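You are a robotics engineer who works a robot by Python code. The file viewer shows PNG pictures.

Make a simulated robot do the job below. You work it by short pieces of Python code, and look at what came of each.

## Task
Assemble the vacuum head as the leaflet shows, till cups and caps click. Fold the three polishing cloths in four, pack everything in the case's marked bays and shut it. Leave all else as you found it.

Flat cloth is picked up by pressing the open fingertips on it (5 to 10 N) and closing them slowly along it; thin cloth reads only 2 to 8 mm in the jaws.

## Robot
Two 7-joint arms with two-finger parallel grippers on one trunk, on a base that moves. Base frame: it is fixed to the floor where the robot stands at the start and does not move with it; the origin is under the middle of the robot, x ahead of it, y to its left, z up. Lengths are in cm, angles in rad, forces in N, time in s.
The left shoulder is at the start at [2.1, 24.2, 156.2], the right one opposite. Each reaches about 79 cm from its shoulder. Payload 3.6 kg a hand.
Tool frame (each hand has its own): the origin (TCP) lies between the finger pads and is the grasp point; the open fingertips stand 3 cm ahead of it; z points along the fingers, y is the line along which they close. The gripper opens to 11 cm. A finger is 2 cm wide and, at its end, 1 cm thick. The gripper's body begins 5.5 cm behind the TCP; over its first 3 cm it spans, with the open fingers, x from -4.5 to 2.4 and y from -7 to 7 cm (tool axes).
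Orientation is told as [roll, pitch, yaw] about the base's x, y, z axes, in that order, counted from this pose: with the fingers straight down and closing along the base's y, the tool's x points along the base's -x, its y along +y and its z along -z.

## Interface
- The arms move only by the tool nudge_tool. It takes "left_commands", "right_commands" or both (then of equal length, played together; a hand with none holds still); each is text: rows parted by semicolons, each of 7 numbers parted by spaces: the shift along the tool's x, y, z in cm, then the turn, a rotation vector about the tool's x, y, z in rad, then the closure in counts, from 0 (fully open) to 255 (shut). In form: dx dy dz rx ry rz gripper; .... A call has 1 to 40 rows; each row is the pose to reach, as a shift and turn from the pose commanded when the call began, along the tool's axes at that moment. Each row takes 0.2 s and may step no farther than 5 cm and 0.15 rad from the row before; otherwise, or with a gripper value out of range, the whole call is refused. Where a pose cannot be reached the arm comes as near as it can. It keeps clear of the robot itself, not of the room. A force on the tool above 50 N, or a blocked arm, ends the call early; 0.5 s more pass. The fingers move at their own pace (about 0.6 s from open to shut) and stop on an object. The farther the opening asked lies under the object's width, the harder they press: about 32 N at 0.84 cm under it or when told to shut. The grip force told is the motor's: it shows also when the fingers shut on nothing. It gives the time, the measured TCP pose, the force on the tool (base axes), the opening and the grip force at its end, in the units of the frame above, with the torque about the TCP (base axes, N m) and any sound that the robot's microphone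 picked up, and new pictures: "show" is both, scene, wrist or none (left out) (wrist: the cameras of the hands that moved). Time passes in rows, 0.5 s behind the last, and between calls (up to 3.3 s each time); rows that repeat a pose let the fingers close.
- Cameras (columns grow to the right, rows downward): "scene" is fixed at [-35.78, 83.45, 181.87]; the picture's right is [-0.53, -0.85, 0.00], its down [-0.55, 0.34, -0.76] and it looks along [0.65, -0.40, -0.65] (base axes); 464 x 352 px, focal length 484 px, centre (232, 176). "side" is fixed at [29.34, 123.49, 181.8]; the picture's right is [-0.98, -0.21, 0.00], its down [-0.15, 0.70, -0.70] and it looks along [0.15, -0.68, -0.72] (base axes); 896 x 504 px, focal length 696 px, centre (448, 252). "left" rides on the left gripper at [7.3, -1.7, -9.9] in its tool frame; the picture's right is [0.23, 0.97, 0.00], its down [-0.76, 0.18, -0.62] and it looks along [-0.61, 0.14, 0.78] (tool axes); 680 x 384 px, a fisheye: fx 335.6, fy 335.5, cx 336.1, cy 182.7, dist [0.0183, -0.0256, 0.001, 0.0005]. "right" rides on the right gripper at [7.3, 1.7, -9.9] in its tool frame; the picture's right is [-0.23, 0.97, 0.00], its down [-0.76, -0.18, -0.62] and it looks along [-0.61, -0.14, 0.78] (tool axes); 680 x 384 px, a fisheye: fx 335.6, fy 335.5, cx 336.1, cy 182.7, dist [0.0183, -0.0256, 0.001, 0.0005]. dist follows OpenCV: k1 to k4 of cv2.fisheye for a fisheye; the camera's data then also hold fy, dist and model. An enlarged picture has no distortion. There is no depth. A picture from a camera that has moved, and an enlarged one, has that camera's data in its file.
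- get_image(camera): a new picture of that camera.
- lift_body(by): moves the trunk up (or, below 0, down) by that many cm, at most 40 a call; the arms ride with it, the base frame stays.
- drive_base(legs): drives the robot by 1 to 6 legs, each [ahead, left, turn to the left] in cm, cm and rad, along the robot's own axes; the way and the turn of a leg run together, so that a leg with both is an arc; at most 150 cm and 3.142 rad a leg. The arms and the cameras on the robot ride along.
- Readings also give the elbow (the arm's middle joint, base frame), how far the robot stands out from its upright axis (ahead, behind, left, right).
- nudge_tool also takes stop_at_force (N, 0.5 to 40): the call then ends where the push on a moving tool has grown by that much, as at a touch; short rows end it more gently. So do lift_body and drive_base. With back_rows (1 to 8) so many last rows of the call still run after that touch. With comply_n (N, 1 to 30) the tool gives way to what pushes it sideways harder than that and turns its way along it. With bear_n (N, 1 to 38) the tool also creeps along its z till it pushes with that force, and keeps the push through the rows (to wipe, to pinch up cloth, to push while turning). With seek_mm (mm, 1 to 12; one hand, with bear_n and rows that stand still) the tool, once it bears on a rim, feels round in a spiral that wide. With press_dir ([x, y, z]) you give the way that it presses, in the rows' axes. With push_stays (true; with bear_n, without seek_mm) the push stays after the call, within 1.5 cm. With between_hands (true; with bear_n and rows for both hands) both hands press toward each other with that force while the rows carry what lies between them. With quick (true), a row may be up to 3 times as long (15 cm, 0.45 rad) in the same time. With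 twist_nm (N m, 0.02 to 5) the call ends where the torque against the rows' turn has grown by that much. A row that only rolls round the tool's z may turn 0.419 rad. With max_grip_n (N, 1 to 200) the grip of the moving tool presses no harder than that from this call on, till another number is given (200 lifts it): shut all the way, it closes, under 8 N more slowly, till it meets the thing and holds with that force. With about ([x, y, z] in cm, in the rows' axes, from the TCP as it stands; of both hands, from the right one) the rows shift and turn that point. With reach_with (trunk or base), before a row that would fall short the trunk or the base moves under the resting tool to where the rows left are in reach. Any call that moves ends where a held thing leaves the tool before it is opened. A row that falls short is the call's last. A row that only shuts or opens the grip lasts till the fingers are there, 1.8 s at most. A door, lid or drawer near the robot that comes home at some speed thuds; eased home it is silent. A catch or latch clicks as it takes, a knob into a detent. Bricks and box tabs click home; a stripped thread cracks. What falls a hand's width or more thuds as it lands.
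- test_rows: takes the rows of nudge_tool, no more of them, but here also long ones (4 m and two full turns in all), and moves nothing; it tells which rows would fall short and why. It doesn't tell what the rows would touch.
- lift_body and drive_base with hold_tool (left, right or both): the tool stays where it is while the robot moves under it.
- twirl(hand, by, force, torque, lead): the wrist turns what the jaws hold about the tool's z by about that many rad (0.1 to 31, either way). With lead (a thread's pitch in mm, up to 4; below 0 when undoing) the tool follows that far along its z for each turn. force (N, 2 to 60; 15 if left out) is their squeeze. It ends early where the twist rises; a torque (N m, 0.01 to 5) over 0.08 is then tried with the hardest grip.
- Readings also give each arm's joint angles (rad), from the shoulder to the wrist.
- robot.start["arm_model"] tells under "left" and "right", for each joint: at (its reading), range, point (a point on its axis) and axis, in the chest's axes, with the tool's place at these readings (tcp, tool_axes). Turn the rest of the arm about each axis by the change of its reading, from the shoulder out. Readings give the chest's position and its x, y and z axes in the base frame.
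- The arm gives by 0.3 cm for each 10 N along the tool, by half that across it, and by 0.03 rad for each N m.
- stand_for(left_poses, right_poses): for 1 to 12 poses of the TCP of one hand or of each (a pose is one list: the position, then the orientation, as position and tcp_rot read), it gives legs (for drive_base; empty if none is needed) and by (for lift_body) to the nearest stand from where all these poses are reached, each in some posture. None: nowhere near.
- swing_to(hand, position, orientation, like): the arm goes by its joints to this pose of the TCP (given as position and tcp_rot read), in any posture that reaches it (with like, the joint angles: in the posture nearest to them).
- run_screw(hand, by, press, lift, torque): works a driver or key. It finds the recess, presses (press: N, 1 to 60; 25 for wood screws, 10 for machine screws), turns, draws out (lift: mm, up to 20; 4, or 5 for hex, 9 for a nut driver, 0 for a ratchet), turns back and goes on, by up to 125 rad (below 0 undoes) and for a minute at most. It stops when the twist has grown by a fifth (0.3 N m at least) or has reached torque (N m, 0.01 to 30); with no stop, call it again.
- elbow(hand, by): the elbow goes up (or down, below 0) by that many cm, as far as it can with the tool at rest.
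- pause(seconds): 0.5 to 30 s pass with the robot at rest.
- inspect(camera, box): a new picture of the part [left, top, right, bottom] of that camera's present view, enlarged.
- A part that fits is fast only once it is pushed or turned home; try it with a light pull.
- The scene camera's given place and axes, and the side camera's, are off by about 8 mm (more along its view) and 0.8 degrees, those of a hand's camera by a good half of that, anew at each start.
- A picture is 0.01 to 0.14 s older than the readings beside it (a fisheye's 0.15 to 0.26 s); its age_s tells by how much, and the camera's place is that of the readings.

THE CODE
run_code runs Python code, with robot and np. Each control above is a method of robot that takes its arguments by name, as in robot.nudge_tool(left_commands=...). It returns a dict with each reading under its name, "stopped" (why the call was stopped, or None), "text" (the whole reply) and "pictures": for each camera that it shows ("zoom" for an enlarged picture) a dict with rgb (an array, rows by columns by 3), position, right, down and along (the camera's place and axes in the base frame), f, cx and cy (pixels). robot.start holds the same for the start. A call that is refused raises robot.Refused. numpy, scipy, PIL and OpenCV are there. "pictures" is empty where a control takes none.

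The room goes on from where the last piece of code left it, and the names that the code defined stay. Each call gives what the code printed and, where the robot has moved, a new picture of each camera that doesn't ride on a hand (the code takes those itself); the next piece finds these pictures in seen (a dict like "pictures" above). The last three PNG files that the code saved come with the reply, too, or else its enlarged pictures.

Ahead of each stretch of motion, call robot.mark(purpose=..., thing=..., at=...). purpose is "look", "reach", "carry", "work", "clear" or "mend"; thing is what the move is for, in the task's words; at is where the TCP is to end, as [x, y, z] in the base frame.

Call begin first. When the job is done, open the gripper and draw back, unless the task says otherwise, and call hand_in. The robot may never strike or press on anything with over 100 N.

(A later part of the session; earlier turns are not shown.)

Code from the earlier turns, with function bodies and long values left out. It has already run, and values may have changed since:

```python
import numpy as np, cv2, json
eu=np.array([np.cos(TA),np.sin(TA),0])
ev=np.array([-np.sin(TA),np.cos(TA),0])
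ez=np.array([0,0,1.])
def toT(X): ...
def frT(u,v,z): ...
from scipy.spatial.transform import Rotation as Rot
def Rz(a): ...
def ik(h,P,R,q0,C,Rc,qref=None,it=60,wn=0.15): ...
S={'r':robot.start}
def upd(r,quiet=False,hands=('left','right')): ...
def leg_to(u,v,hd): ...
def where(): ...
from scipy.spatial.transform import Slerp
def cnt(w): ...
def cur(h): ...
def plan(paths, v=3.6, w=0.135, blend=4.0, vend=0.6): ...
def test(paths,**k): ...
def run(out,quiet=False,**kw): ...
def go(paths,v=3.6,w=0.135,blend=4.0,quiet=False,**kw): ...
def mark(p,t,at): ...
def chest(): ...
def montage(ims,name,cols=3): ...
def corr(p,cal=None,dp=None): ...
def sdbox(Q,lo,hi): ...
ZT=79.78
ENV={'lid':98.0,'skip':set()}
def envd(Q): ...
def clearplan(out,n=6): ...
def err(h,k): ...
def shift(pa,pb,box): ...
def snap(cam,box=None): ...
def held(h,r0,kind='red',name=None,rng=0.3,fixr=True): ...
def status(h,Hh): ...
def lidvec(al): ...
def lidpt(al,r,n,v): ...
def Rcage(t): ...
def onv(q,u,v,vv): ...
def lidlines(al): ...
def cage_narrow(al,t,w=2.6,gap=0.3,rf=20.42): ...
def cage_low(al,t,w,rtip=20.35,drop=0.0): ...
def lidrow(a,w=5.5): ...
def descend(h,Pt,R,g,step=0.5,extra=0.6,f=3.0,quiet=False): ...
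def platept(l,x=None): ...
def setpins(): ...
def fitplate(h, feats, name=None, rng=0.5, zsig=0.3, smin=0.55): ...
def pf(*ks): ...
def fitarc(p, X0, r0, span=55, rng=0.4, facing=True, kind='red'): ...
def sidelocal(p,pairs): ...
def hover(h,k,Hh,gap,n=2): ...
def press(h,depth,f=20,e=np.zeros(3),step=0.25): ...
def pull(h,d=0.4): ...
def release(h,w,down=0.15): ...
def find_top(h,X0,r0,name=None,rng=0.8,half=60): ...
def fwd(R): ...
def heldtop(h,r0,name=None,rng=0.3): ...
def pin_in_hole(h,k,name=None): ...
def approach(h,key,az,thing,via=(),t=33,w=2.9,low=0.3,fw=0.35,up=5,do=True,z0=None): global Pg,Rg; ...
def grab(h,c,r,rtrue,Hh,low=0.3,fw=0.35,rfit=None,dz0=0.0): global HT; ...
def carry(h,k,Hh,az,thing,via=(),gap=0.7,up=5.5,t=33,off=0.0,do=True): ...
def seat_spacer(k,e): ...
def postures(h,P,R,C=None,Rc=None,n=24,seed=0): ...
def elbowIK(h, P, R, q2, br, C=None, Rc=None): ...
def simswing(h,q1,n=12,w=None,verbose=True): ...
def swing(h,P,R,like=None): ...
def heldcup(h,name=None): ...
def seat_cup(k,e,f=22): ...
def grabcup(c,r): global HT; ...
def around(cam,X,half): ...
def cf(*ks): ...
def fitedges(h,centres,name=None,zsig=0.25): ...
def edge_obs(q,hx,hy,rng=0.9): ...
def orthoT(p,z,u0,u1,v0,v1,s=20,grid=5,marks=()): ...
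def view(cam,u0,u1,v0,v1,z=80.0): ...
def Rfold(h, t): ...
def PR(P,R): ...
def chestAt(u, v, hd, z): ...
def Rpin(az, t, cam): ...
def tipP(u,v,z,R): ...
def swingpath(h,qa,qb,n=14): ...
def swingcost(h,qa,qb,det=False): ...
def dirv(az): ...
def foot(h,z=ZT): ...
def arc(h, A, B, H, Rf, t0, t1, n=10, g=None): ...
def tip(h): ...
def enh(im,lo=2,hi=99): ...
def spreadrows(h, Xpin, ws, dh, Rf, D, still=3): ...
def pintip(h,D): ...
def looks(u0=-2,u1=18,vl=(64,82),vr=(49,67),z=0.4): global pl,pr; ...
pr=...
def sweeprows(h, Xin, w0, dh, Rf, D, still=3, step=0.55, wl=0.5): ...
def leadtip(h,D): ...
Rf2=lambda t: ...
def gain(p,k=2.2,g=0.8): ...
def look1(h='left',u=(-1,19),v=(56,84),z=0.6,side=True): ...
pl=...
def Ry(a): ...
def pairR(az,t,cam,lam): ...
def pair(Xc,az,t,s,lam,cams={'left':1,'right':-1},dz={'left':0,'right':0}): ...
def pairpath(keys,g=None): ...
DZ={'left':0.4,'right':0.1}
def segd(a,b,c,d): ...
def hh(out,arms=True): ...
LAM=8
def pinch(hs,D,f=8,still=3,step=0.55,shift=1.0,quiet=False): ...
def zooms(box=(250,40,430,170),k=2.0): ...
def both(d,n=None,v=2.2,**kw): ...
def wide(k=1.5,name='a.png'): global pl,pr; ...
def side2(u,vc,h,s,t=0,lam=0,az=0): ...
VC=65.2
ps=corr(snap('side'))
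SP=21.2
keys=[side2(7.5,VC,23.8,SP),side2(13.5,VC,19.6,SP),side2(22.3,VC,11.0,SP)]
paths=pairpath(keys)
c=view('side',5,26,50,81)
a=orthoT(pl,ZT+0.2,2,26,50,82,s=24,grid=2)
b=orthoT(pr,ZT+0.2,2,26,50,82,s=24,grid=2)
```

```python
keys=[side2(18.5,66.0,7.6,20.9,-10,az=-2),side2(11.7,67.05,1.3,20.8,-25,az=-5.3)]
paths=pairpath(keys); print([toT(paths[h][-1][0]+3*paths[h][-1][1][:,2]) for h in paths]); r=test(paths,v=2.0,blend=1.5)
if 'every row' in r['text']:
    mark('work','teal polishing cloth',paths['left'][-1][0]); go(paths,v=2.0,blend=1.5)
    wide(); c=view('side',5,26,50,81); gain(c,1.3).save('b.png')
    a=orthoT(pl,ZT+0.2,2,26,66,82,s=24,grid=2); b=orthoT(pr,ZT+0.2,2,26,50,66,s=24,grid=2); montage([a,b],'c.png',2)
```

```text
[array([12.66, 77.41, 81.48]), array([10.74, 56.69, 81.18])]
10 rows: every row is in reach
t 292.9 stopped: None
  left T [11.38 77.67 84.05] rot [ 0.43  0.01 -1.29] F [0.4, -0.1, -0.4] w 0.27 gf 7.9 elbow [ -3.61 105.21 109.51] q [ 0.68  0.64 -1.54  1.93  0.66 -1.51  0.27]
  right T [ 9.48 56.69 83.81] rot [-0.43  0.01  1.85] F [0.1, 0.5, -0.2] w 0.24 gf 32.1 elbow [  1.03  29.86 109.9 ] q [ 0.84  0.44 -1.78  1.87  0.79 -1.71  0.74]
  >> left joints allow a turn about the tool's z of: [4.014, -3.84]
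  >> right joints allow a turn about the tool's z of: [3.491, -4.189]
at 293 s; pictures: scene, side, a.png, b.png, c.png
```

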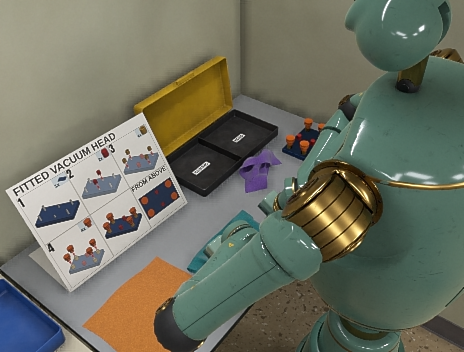

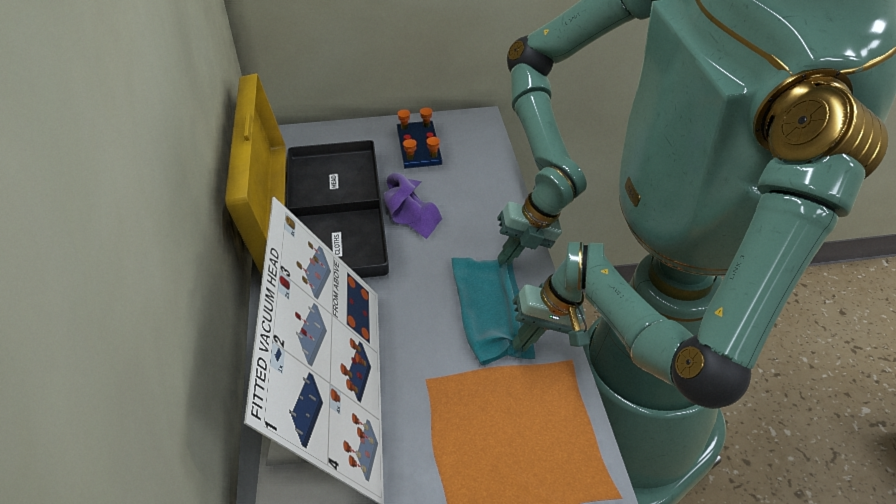

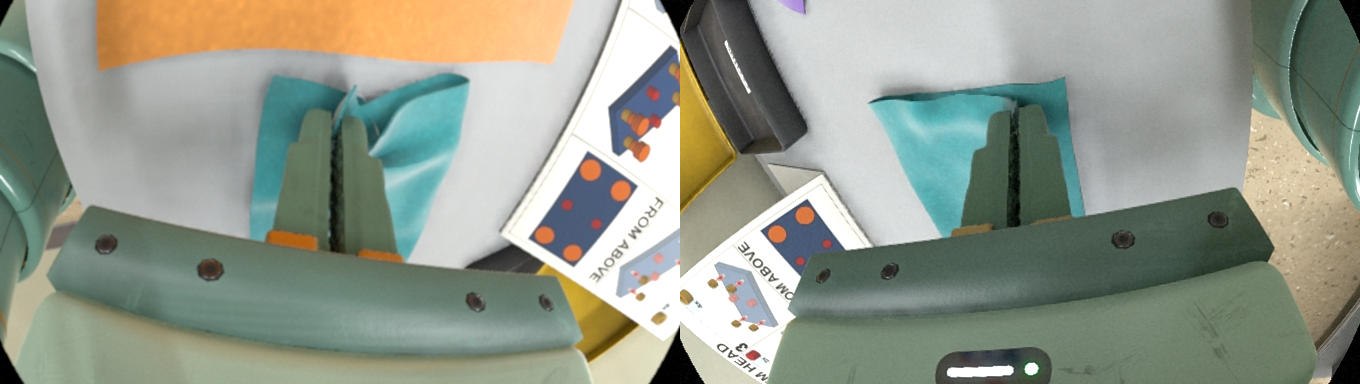

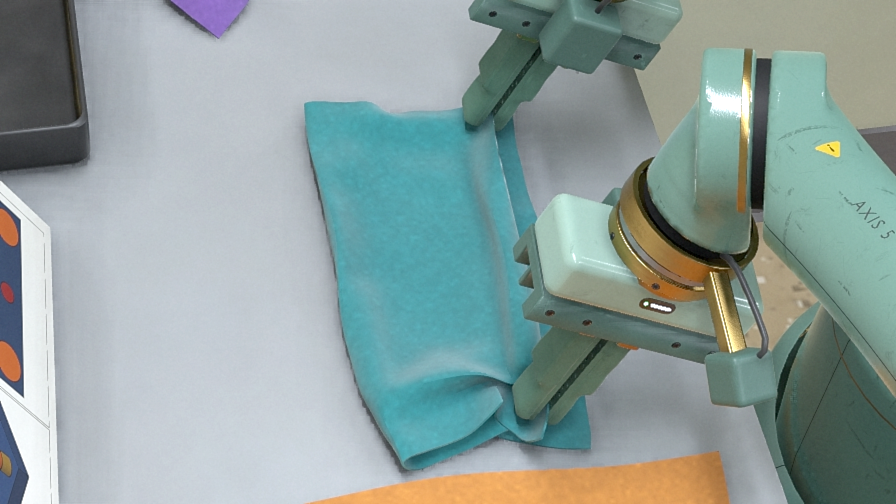

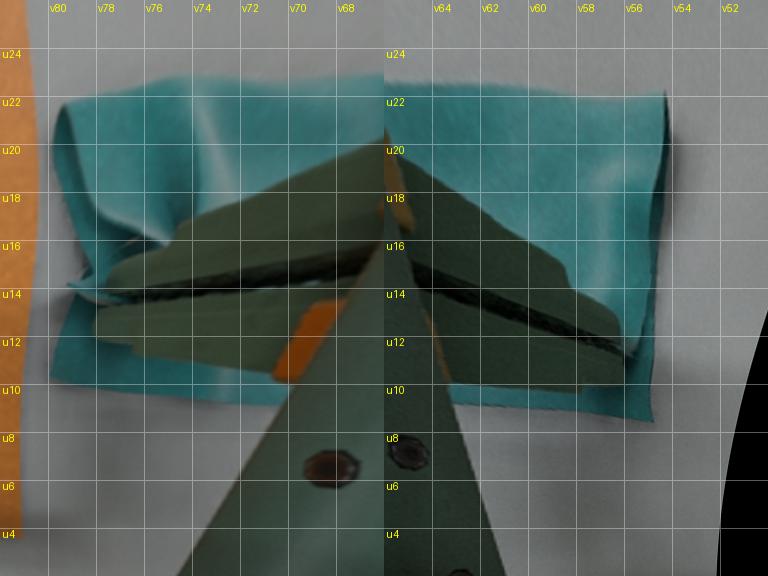

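```python
out={}
for h,d in(('left',-1.3*eu+0.1*ev),('right',-0.7*eu-0.3*ev)):
    P,R=cur(h); y=R[:,1]*np.sign(R[:,1]@-eu)
    Q=P+d
    out[h]=[(P+0.6*d,R,255),(Q,R,255),(Q-y*0.9+0.1*ez,R,255),(Q-y*1.7+0.6*ez-0.6*eu,R,cnt(1.8)),(Q-y*1.7+2.2*ez-2.0*eu,R,cnt(3.4)),(Q-y*1.7+4.5*ez-2.8*eu,R,cnt(4.5))]
    out[h][2]=(Q+0.3*ez,R,255)
    out[h][3]=(Q+1.0*ez-0.2*eu,R,cnt(1.8))
    out[h][4]=(Q+2.6*ez-1.0*eu,R,cnt(3.6))
    out[h][5]=(Q+5.0*ez-1.5*eu,R,cnt(5.0))
clearplan(out,1)
mark('clear','teal polishing cloth',out['left'][-1][0]); run(out)
wide(1.3); c=view('side',5,26,50,81); gain(c,1.3).save('b.png')
a=orthoT(pl,ZT+0.3,4,26,62,82,s=28,grid=2); b=orthoT(pr,ZT+0.3,4,26,50,70,s=28,grid=2); montage([a,b],'c.png',2)
```

```text
clearance: [('finger', 'table', 1.12)]
  clearance: [('finger', 'table', 0.88)]
t 294.6 stopped: None
  left T [ 8.62 77.88 88.99] rot [ 0.43  0.   -1.29] F [0.6, 0.2, -0.4] w 4.96 gf 0.1 elbow [ -4.48 106.85 110.19] q [ 0.67  0.7  -1.5   2.16  0.76 -1.72  0.36]
  right T [ 7.25 56.26 88.78] rot [-0.43  0.    1.85] F [0.5, -0.1, -0.3] w 4.96 gf 0.0 elbow [  0.71  28.49 110.4 ] q [ 0.84  0.49 -1.72  2.09  0.92 -1.94  0.85]
  >> left joints allow a turn about the tool's z of: [4.014, -3.84]
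  >> right joints allow a turn about the tool's z of: [3.316, -4.363]
at 295 s; pictures: scene, side, a.png, b.png, c.png
```

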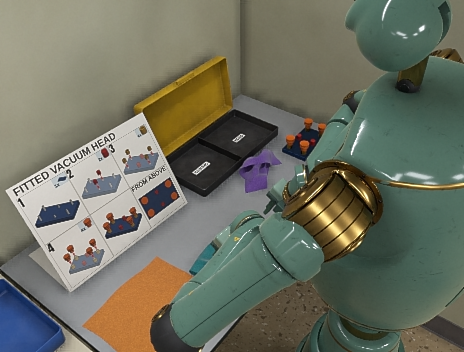

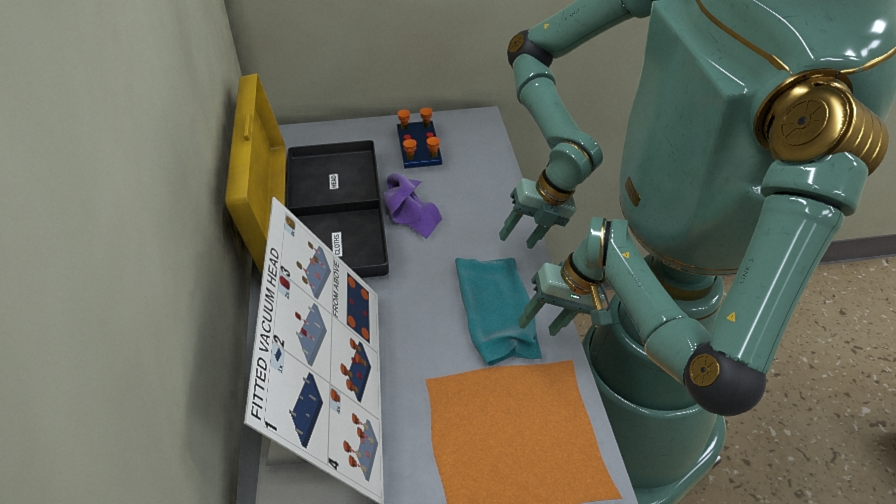

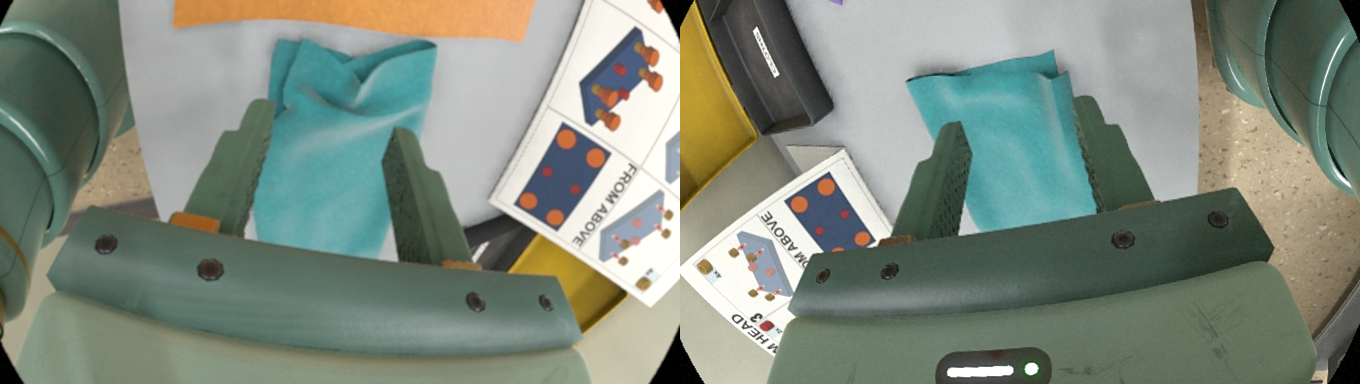

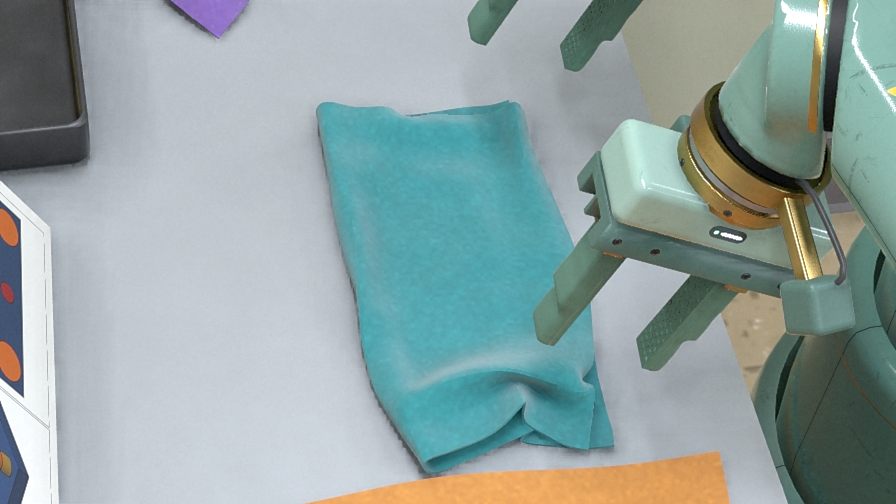

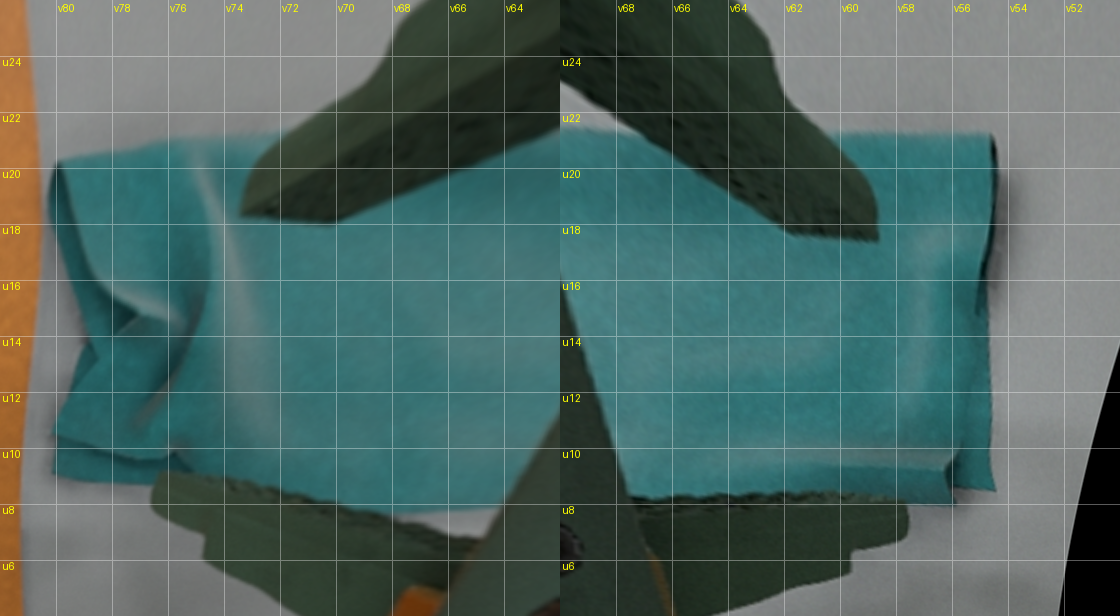

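```python
def Rmix(Ra,Rb,s): return Slerp([0,1],Rot.from_matrix([Ra,Rb]))(s).as_matrix()
W1=5.2
K1=pair(frT(14.7,67.7,ZT+5.5),90,0,11.5,LAM,dz=DZ); K2=pair(frT(14.6,67.7,ZT+2.0),90,0,9.2,LAM,dz=DZ)
Pl,Rl=cur('left'); Pr,Rr=cur('right')
paths={'left':[(frT(8,75,89.5),Rmix(Rl,K1['left'][1],0.55),None),(*K1['left'],cnt(W1)),(*K2['left'],None)],
       'right':[(frT(18,58.5,89.5),Rmix(Rr,K1['right'][1],0.55),None),(*K1['right'],cnt(W1)),(*K2['right'],None)]}
r=test(paths,blend=3); g=hh(plan(paths,blend=3))
if 'every row' in r['text'] and g[0]>1.5:
    mark('reach','teal polishing cloth',K2['left'][0]); go(paths,blend=3)
    wide(1.3); a=orthoT(pl,ZT+0.3,4,25,52,82,s=24,grid=2,marks=foot('left',ZT+.3)); b=orthoT(pr,ZT+0.3,4,25,52,82,s=24,grid=2,marks=foot('right',ZT+.3)); montage([a,b],'c.png',2)
```

```text
16 rows: every row is in reach
  hand-hand gap (3.09, 15) forearm gap (3.05, 15)
t 298.3 stopped: None
  left T [ 9.55 67.67 85.15] rot [ 0.   -0.14  0.37] F [0.1, 0.3, -0.3] w 5.27 gf 0.1 elbow [ -7.91  92.49 102.32] q [ 0.39  0.19 -1.04  1.73  0.94 -2.03  1.74]
  right T [19.63 67.74 84.88] rot [-0.   -0.14 -2.77] F [-0.2, 0.2, -0.2] w 5.27 gf 0.1 elbow [  7.06  45.87 115.29] q [ 1.1  -0.07 -1.68  0.88  1.75 -1.5  -1.68]
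  >> left joints allow a turn about the tool's z of: [5.236, -1.571]
  >> right joints allow a turn about the tool's z of: [4.887, -1.222]
at 298 s; pictures: scene, side, a.png, c.png
```

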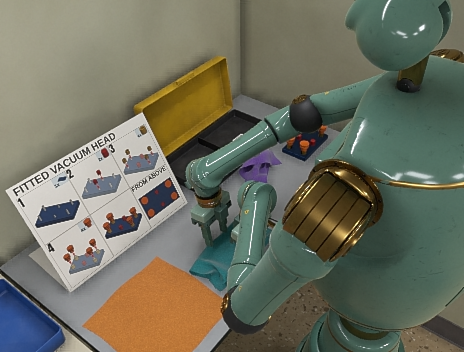

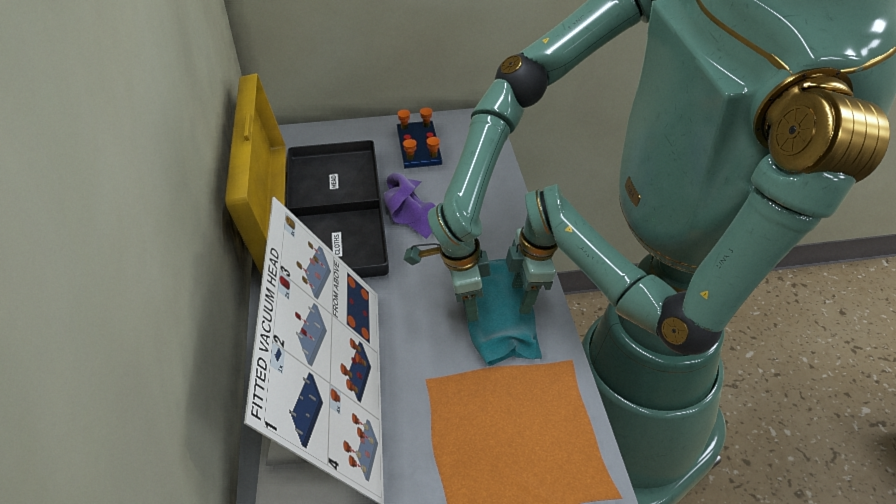

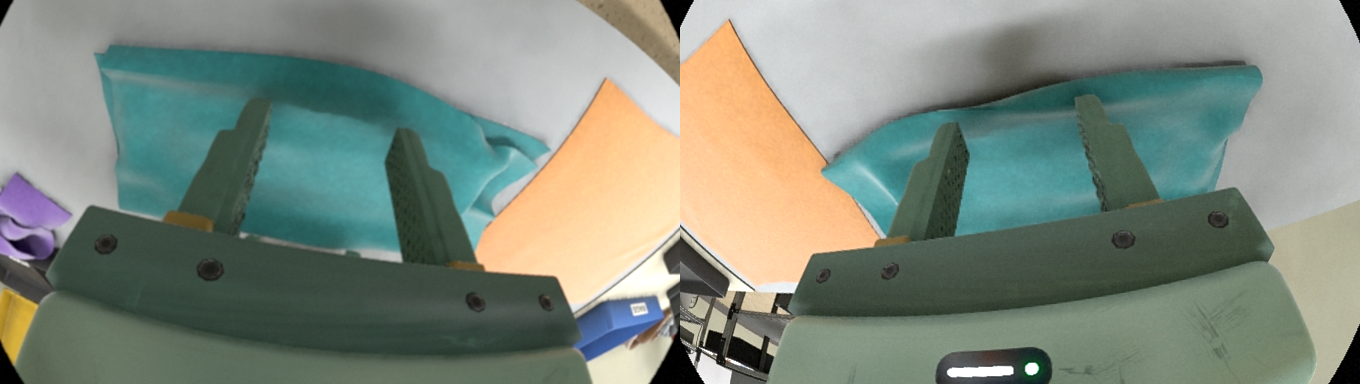

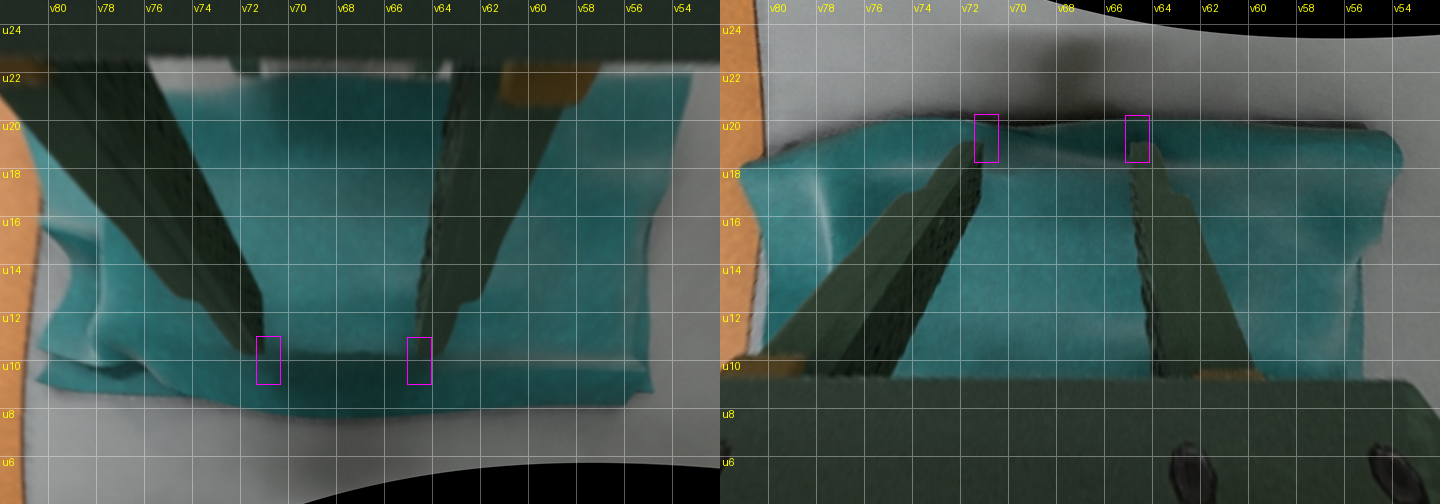

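```python
K3=pair(frT(14.2,67.7,ZT+0.75),90,0,8.3,LAM,dz=DZ)
paths=pairpath([K3]); hh(plan(paths,v=1.0))
mark('reach','teal polishing cloth',K3['left'][0]); go(paths,v=1.0,quiet=True)
r=pinch(('left','right'),{'left':-ev,'right':-ev},f=9,shift=0)
wide(1.3); zooms((280,60,390,170),1.9)
```

```text
hand-hand gap (2.19, 2) forearm gap (2.33, 2)
t 309.4 stopped: None
  left T [ 9.79 67.65 83.42] rot [-0.01 -0.14  0.38] F [0.0, 0.6, 10.2] w 0.68 gf 16.4 elbow [ -7.95  92.41 102.3 ] q [ 0.39  0.19 -1.06  1.67  0.89 -1.94  1.69]
  right T [18.72 67.76 83.09] rot [ 0.   -0.14 -2.77] F [-0.8, 1.1, 8.1] w 0.48 gf 8.6 elbow [  6.28  46.39 114.31] q [ 1.06 -0.09 -1.68  0.84  1.71 -1.47 -1.7 ]
  >> left joints allow a turn about the tool's z of: [5.236, -1.571]
  >> right joints allow a turn about the tool's z of: [4.712, -1.222]
at 309 s; pictures: scene, side, a.png, b.png
```

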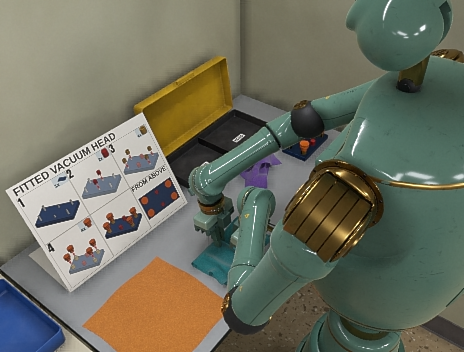

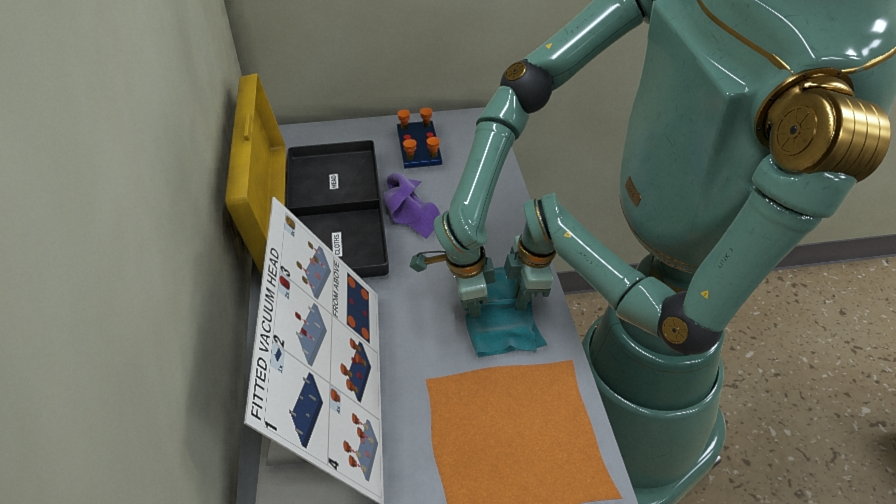

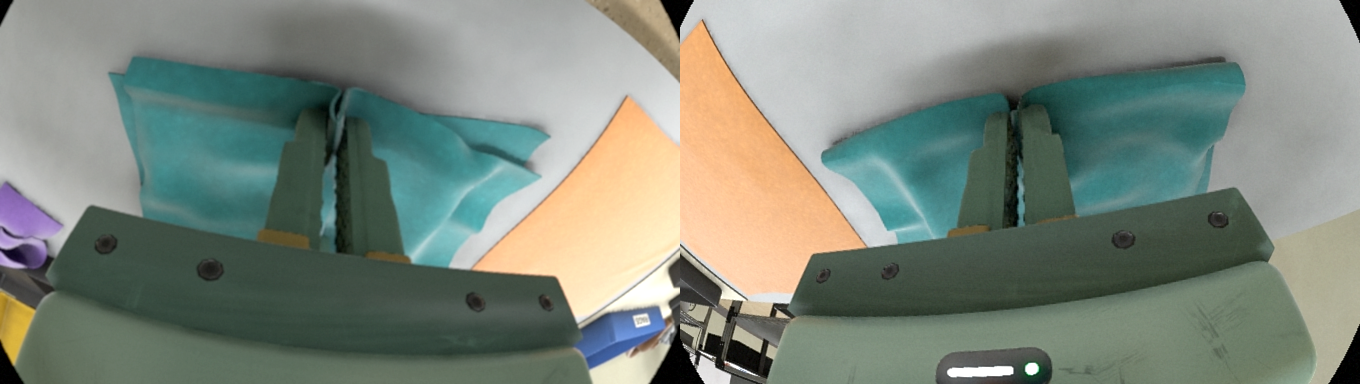

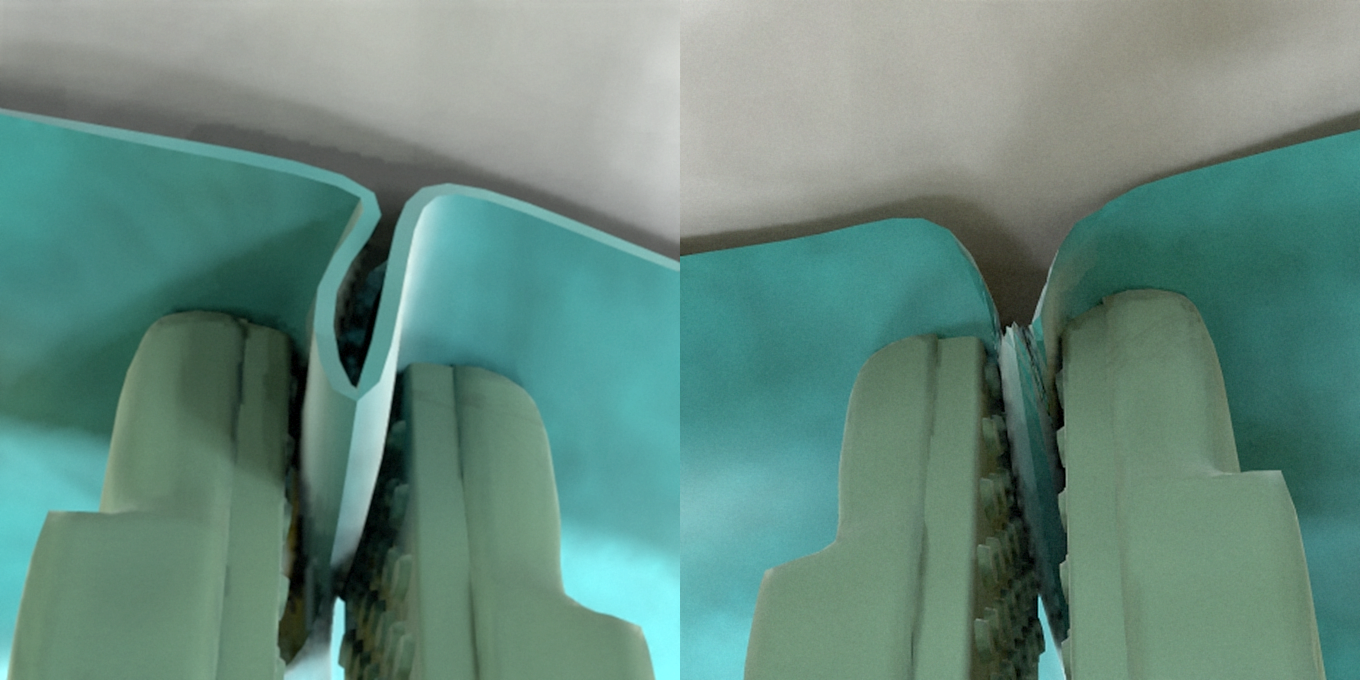

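```python
SP=8.2
keys=[pair(frT(14.2,67.7,ZT+6),90,0,SP,LAM,dz=DZ),pair(frT(15.5,66.5,ZT+14.5),90,0,SP,LAM,dz=DZ)]
paths=pairpath(keys); r=test(paths,v=2.4)
mark('work','teal polishing cloth',paths['left'][-1][0]); go(paths,v=2.4)
wide(1.3); zooms((270,0,400,140),1.9); c=around('side',frT(15,66,88),50); gain(c,1.4).save('c.png')
```

```text
8 rows: every row is in reach
t 311.5 stopped: None
  left T [11.08 66.38 97.25] rot [ 0.01 -0.14  0.37] F [0.5, 0.0, -0.3] w 0.65 gf 15.6 elbow [ -4.13  89.32 103.9 ] q [ 0.51  0.09 -0.93  1.93  1.56 -2.78  2.27]
  right T [19.94 66.4  96.95] rot [ 0.   -0.14 -2.77] F [-0.1, 0.2, -0.3] w 0.44 gf 7.4 elbow [ 10.3   40.71 121.32] q [ 1.31  0.09 -1.62  1.28  1.96 -1.75 -1.4 ]
  >> left joints allow a turn about the tool's z of: [5.236, -0.698]
  >> right joints allow a turn about the tool's z of: [4.887, -1.745]
at 313 s; pictures: scene, side, a.png, b.png, c.png
```

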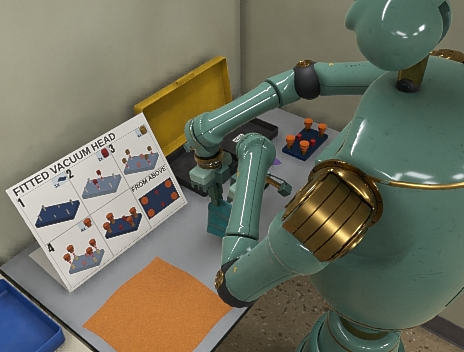

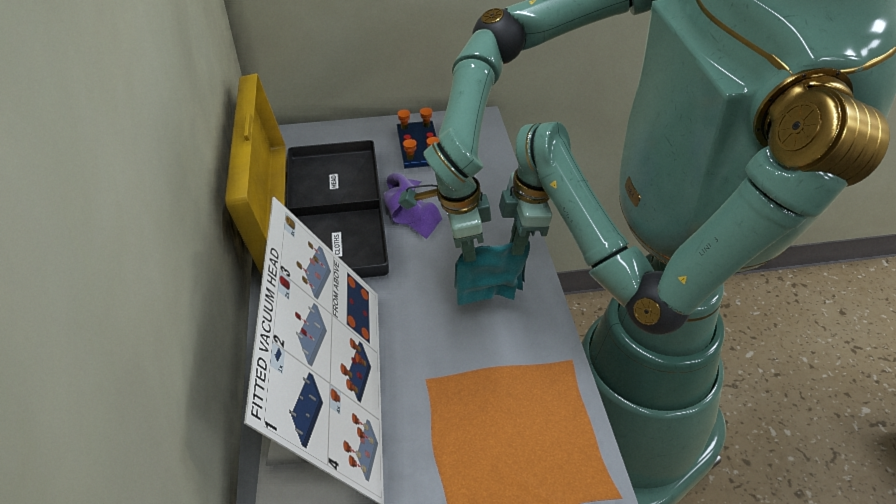

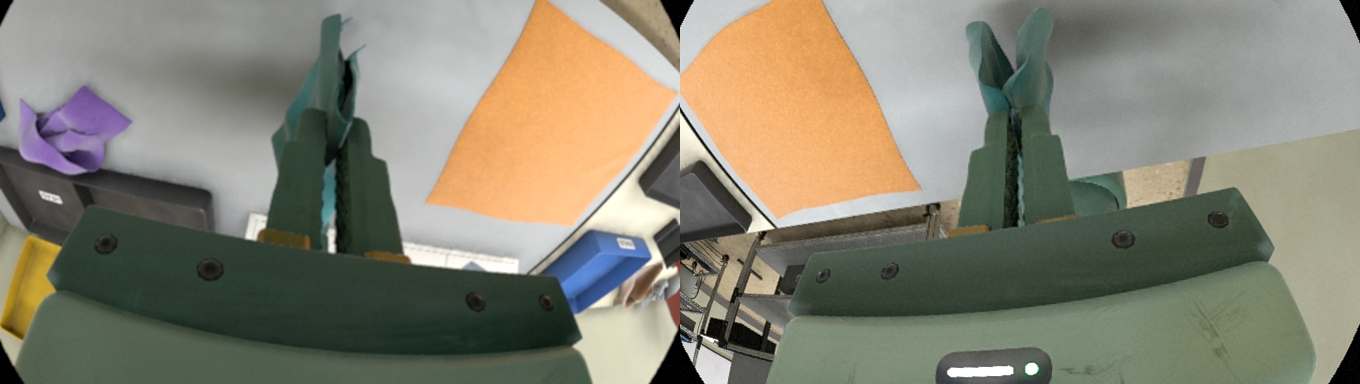

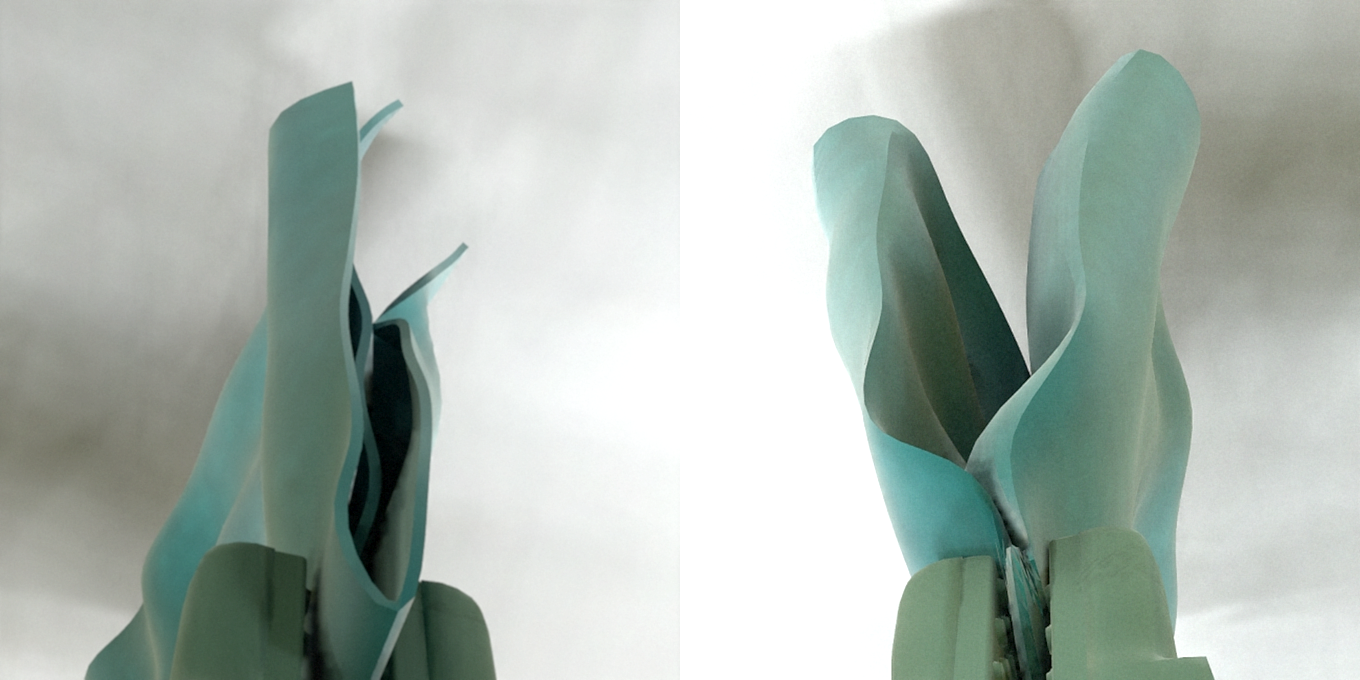

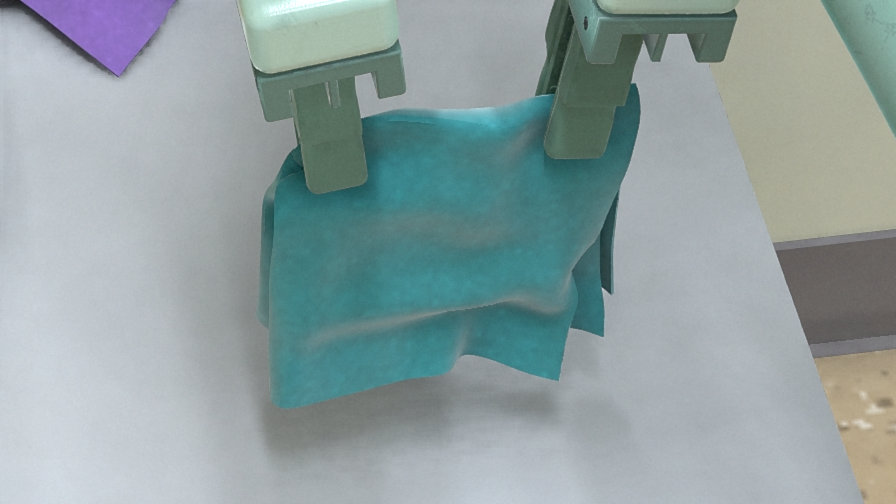

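```python
keys=[pair(frT(17.5,66,ZT+16.5),60,-5,SP,LAM,dz=DZ),pair(frT(20.5,65.3,ZT+17.5),30,-17,SP,LAM,dz=DZ),pair(frT(24,64.8,ZT+18),0,-30,SP,LAM,dz=DZ)]
paths=pairpath(keys); r=test(paths,blend=0); g=hh(plan(paths,blend=0))
if 'every row' in r['text'] and g[0]>1.2:
    mark('carry','teal polishing cloth',frT(40,46.2,84)); go(paths,blend=0)
    upd(robot.drive_base(legs=[leg_to(-18.5,46.2,0)])); where()
    wide(1.3); c=around('side',(tip('left')+tip('right'))/2-5*ez,60); gain(c,1.4).save('c.png')
```

```text
14 rows: every row is in reach
  hand-hand gap (1.68, 1) forearm gap (2.98, 0)
t 316.2 stopped: None
  left T [ 22.51  69.35 100.66] rot [ 0.52 -0.12 -1.27] F [0.2, 0.2, -0.4] w 0.65 gf 14.6 elbow [  3.13  98.72 111.79] q [ 0.88  0.4  -1.18  1.92  1.06 -1.83  0.22]
  right T [ 22.55  60.32 100.46] rot [-0.53 -0.12  2.01] F [0.0, 0.2, -0.3] w 0.44 gf 7.2 elbow [  8.08  29.48 121.  ] q [ 1.28  0.46 -1.65  1.91  1.12 -1.54  0.43]
  >> left joints allow a turn about the tool's z of: [4.014, -2.967]
  >> right joints allow a turn about the tool's z of: [3.316, -4.014]
t 317.9 stopped: None
  left T [ 27.76  50.85 100.71] rot [ 0.52 -0.12 -1.27] F [0.5, 0.0, -0.2] w 0.65 gf 14.6 elbow [  8.37  80.04 111.81] q [ 0.88  0.4  -1.18  1.92  1.06 -1.83  0.22]
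  right T [ 27.82  41.82 100.53] rot [-0.53 -0.12  2.02] F [-0.4, 0.5, -0.3] w 0.44 gf 7.6 elbow [ 13.34  10.78 121.  ] q [ 1.28  0.46 -1.65  1.91  1.12 -1.54  0.43]
base T [-18.37  45.68] hd 0.005 chest [-16.08  46.28 131.42] [49.0, 31.0, 41.0, 41.0]
at 319 s; pictures: scene, side, a.png, c.png
```

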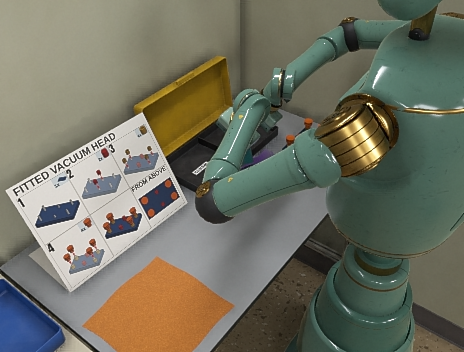

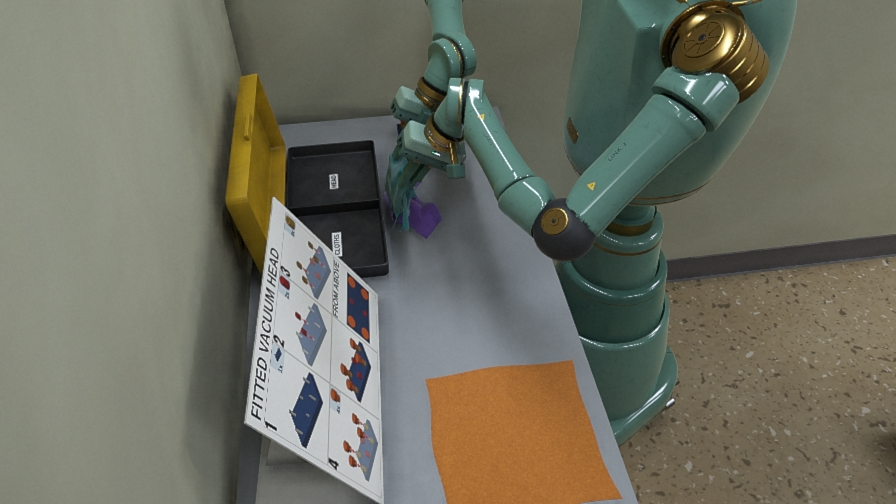

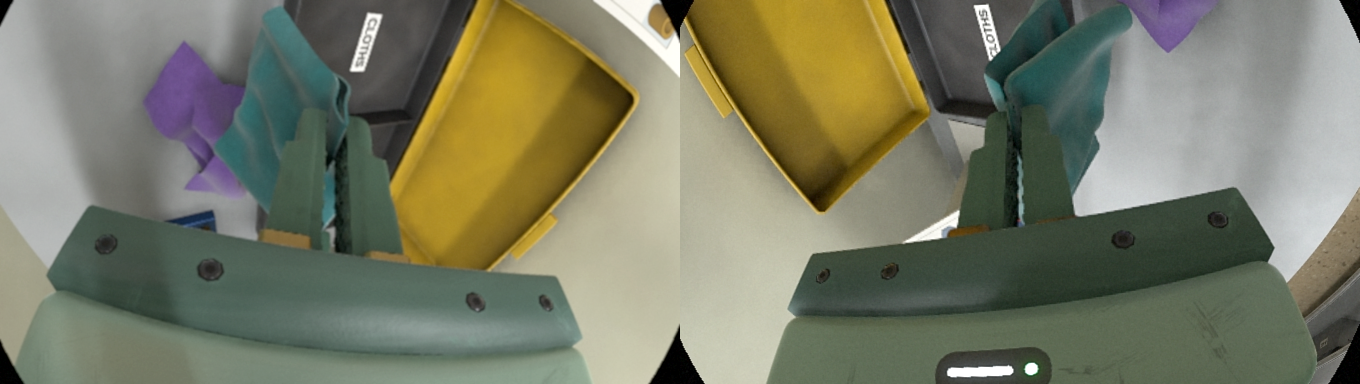

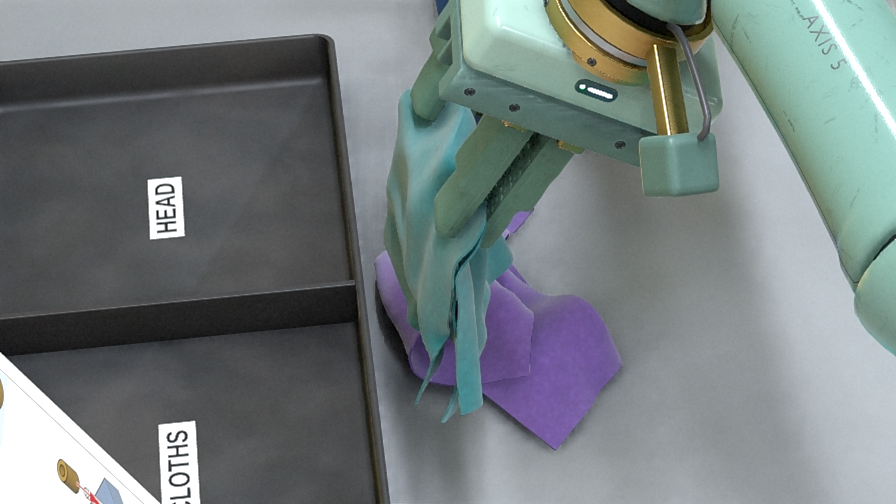

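```python
_envd0=envd
def envd(Q):
    D=_envd0(Q); T=toT(Q)
    D['case']=np.min([sdbox(T,a,b) for a,b in(([33,14.8,ZT],[33.4,55.8,83.1]),([52.5,14.8,ZT],[52.9,55.8,83.1]),([33,14.8,ZT],[52.9,15.2,83.1]),([33,55.4,ZT],[52.9,55.8,83.1]),([33,36.2,ZT],[52.9,36.8,83.1]),([33,14.8,ZT],[52.9,55.8,80.1]))],0)
    if 'plate' in ENV['skip']: D.pop('plate')
    return D
def baykeys(vc,sp,z0=0.0,lam=LAM,du=0):
    return [pair(frT(u+du,vc,ZT+h+z0),0,t,sp,lam,dz=DZ) for u,h,t in((42,17,-42),(50.4,13.3,-50),(48.8,10.8,-48),(44.8,7.9,-42),(38.8,1.9,-30))]
paths=pairpath(baykeys(45.9,SP)); r=test(paths,v=2.2,blend=1.2); out=plan(paths,v=2.2,blend=1.2); g=hh(out); clearplan(out,4)
if 'every row' in r['text'] and g[0]>1.2:
    mark('carry','teal polishing cloth',paths['left'][-1][0]); run(out)
    wide(1.3); c=view('side',32,54,35,57); gain(c,1.4).save('b.png'); c=view('scene',32,54,35,57); gain(c,1.4).save('c.png')
```

```text
18 rows: every row is in reach
  hand-hand gap (2.09, 5) forearm gap (4.32, 5)
  clearance: [('finger', 'case', 1.36), ('finger', 'table', 1.68), ('body', 'purple', 3.7), ('finger', 'lid', 4.19)]
  clearance: [('finger', 'case', 1.06), ('finger', 'table', 1.38), ('body', 'purple', 1.53), ('finger', 'purple', 2.06)]
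t 323.0 stopped: None
  left T [37.34 50.29 84.58] rot [ 0.53 -0.12 -1.26] F [0.6, 0.3, -0.3] w 0.65 gf 14.6 elbow [  8.92  72.73 110.31] q [ 0.86  0.17 -1.3   1.06  0.74 -1.04 -0.26]
  right T [37.35 41.34 84.37] rot [-0.53 -0.12  2.01] F [0.2, 0.2, 0.2] w 0.44 gf 6.9 elbow [ 12.11  18.66 114.5 ] q [ 1.07  0.2  -1.72  1.07  0.87 -0.89 -0.03]
  >> left joints allow a turn about the tool's z of: [3.491, -3.142]
  >> right joints allow a turn about the tool's z of: [3.84, -3.491]
at 323 s; pictures: scene, side, a.png, b.png, c.png
```

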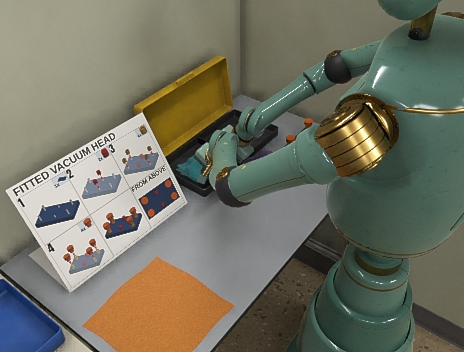

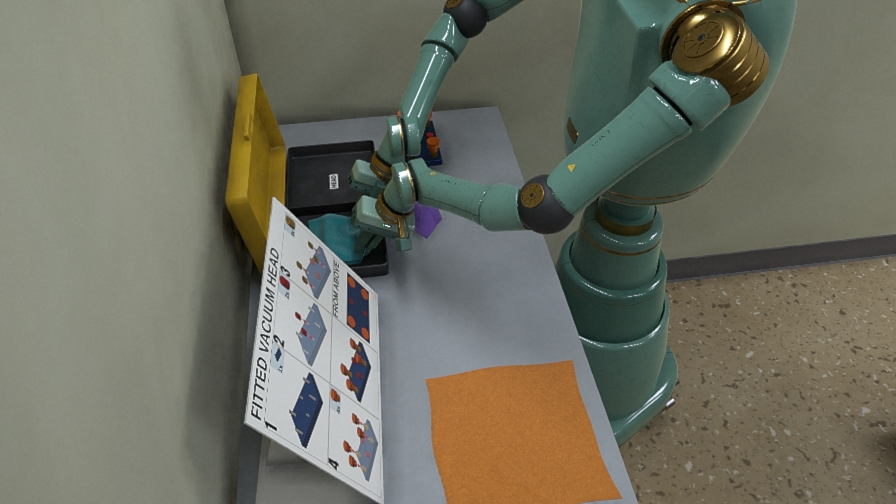

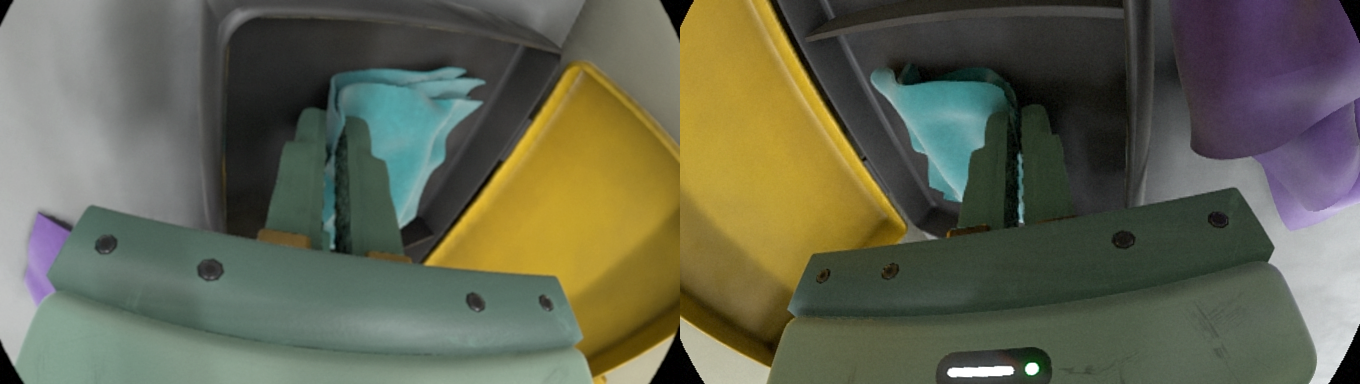

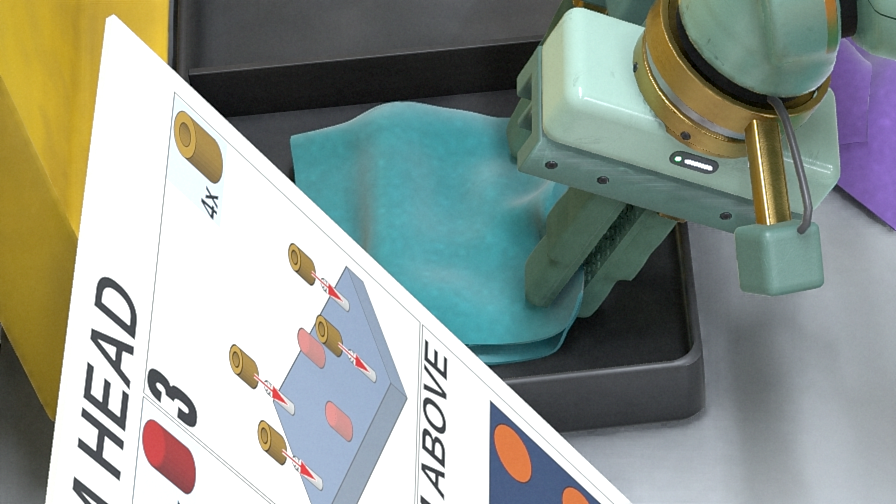

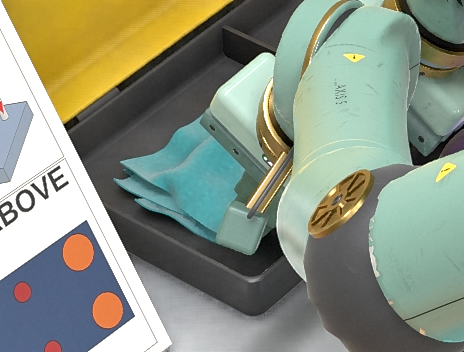

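```python
def letgo(hs=('left','right'),back=None,wend=4.5):
    back=-eu if back is None else back; out={}
    for h in hs:
        P,R=cur(h)
        out[h]=[(P+0.35*ez+0.1*back,R,255),(P+0.9*ez+0.4*back,R,cnt(2.0)),(P+2.0*ez+1.1*back,R,cnt(3.6)),(P+4.2*ez+2.2*back,R,cnt(wend)),(P+6.5*ez+3.2*back,R,cnt(wend)),(P+7.5*ez+3.6*back,R,cnt(wend))]
    return out
out=letgo(); clearplan(out,2)
mark('clear','teal polishing cloth',out['left'][-1][0]); run(out)
wide(1.3); c=view('side',32,54,35,57); gain(c,1.4).save('b.png'); c=view('scene',32,54,35,57); gain(c,1.4).save('c.png')
```

```text
clearance: [('finger', 'case', 1.41), ('finger', 'table', 1.96)]
  clearance: [('finger', 'purple', 0.36), ('finger', 'case', 1.2)]
t 324.7 stopped: None
  left T [33.71 50.31 92.14] rot [ 0.53 -0.12 -1.27] F [0.4, 0.2, -0.4] w 4.45 gf 0.1 elbow [  8.39  77.11 110.71] q [ 0.85  0.31 -1.23  1.5   0.84 -1.41 -0.05]
  right T [33.8  41.27 91.87] rot [-0.53 -0.12  2.01] F [0.2, 0.3, -0.1] w 4.45 gf 0.0 elbow [ 12.66  13.74 117.2 ] q [ 1.15  0.36 -1.67  1.51  0.94 -1.21  0.17]
  >> left joints allow a turn about the tool's z of: [3.665, -2.967]
  >> right joints allow a turn about the tool's z of: [3.665, -3.665]
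at 325 s; pictures: scene, side, a.png, b.png, c.png
```

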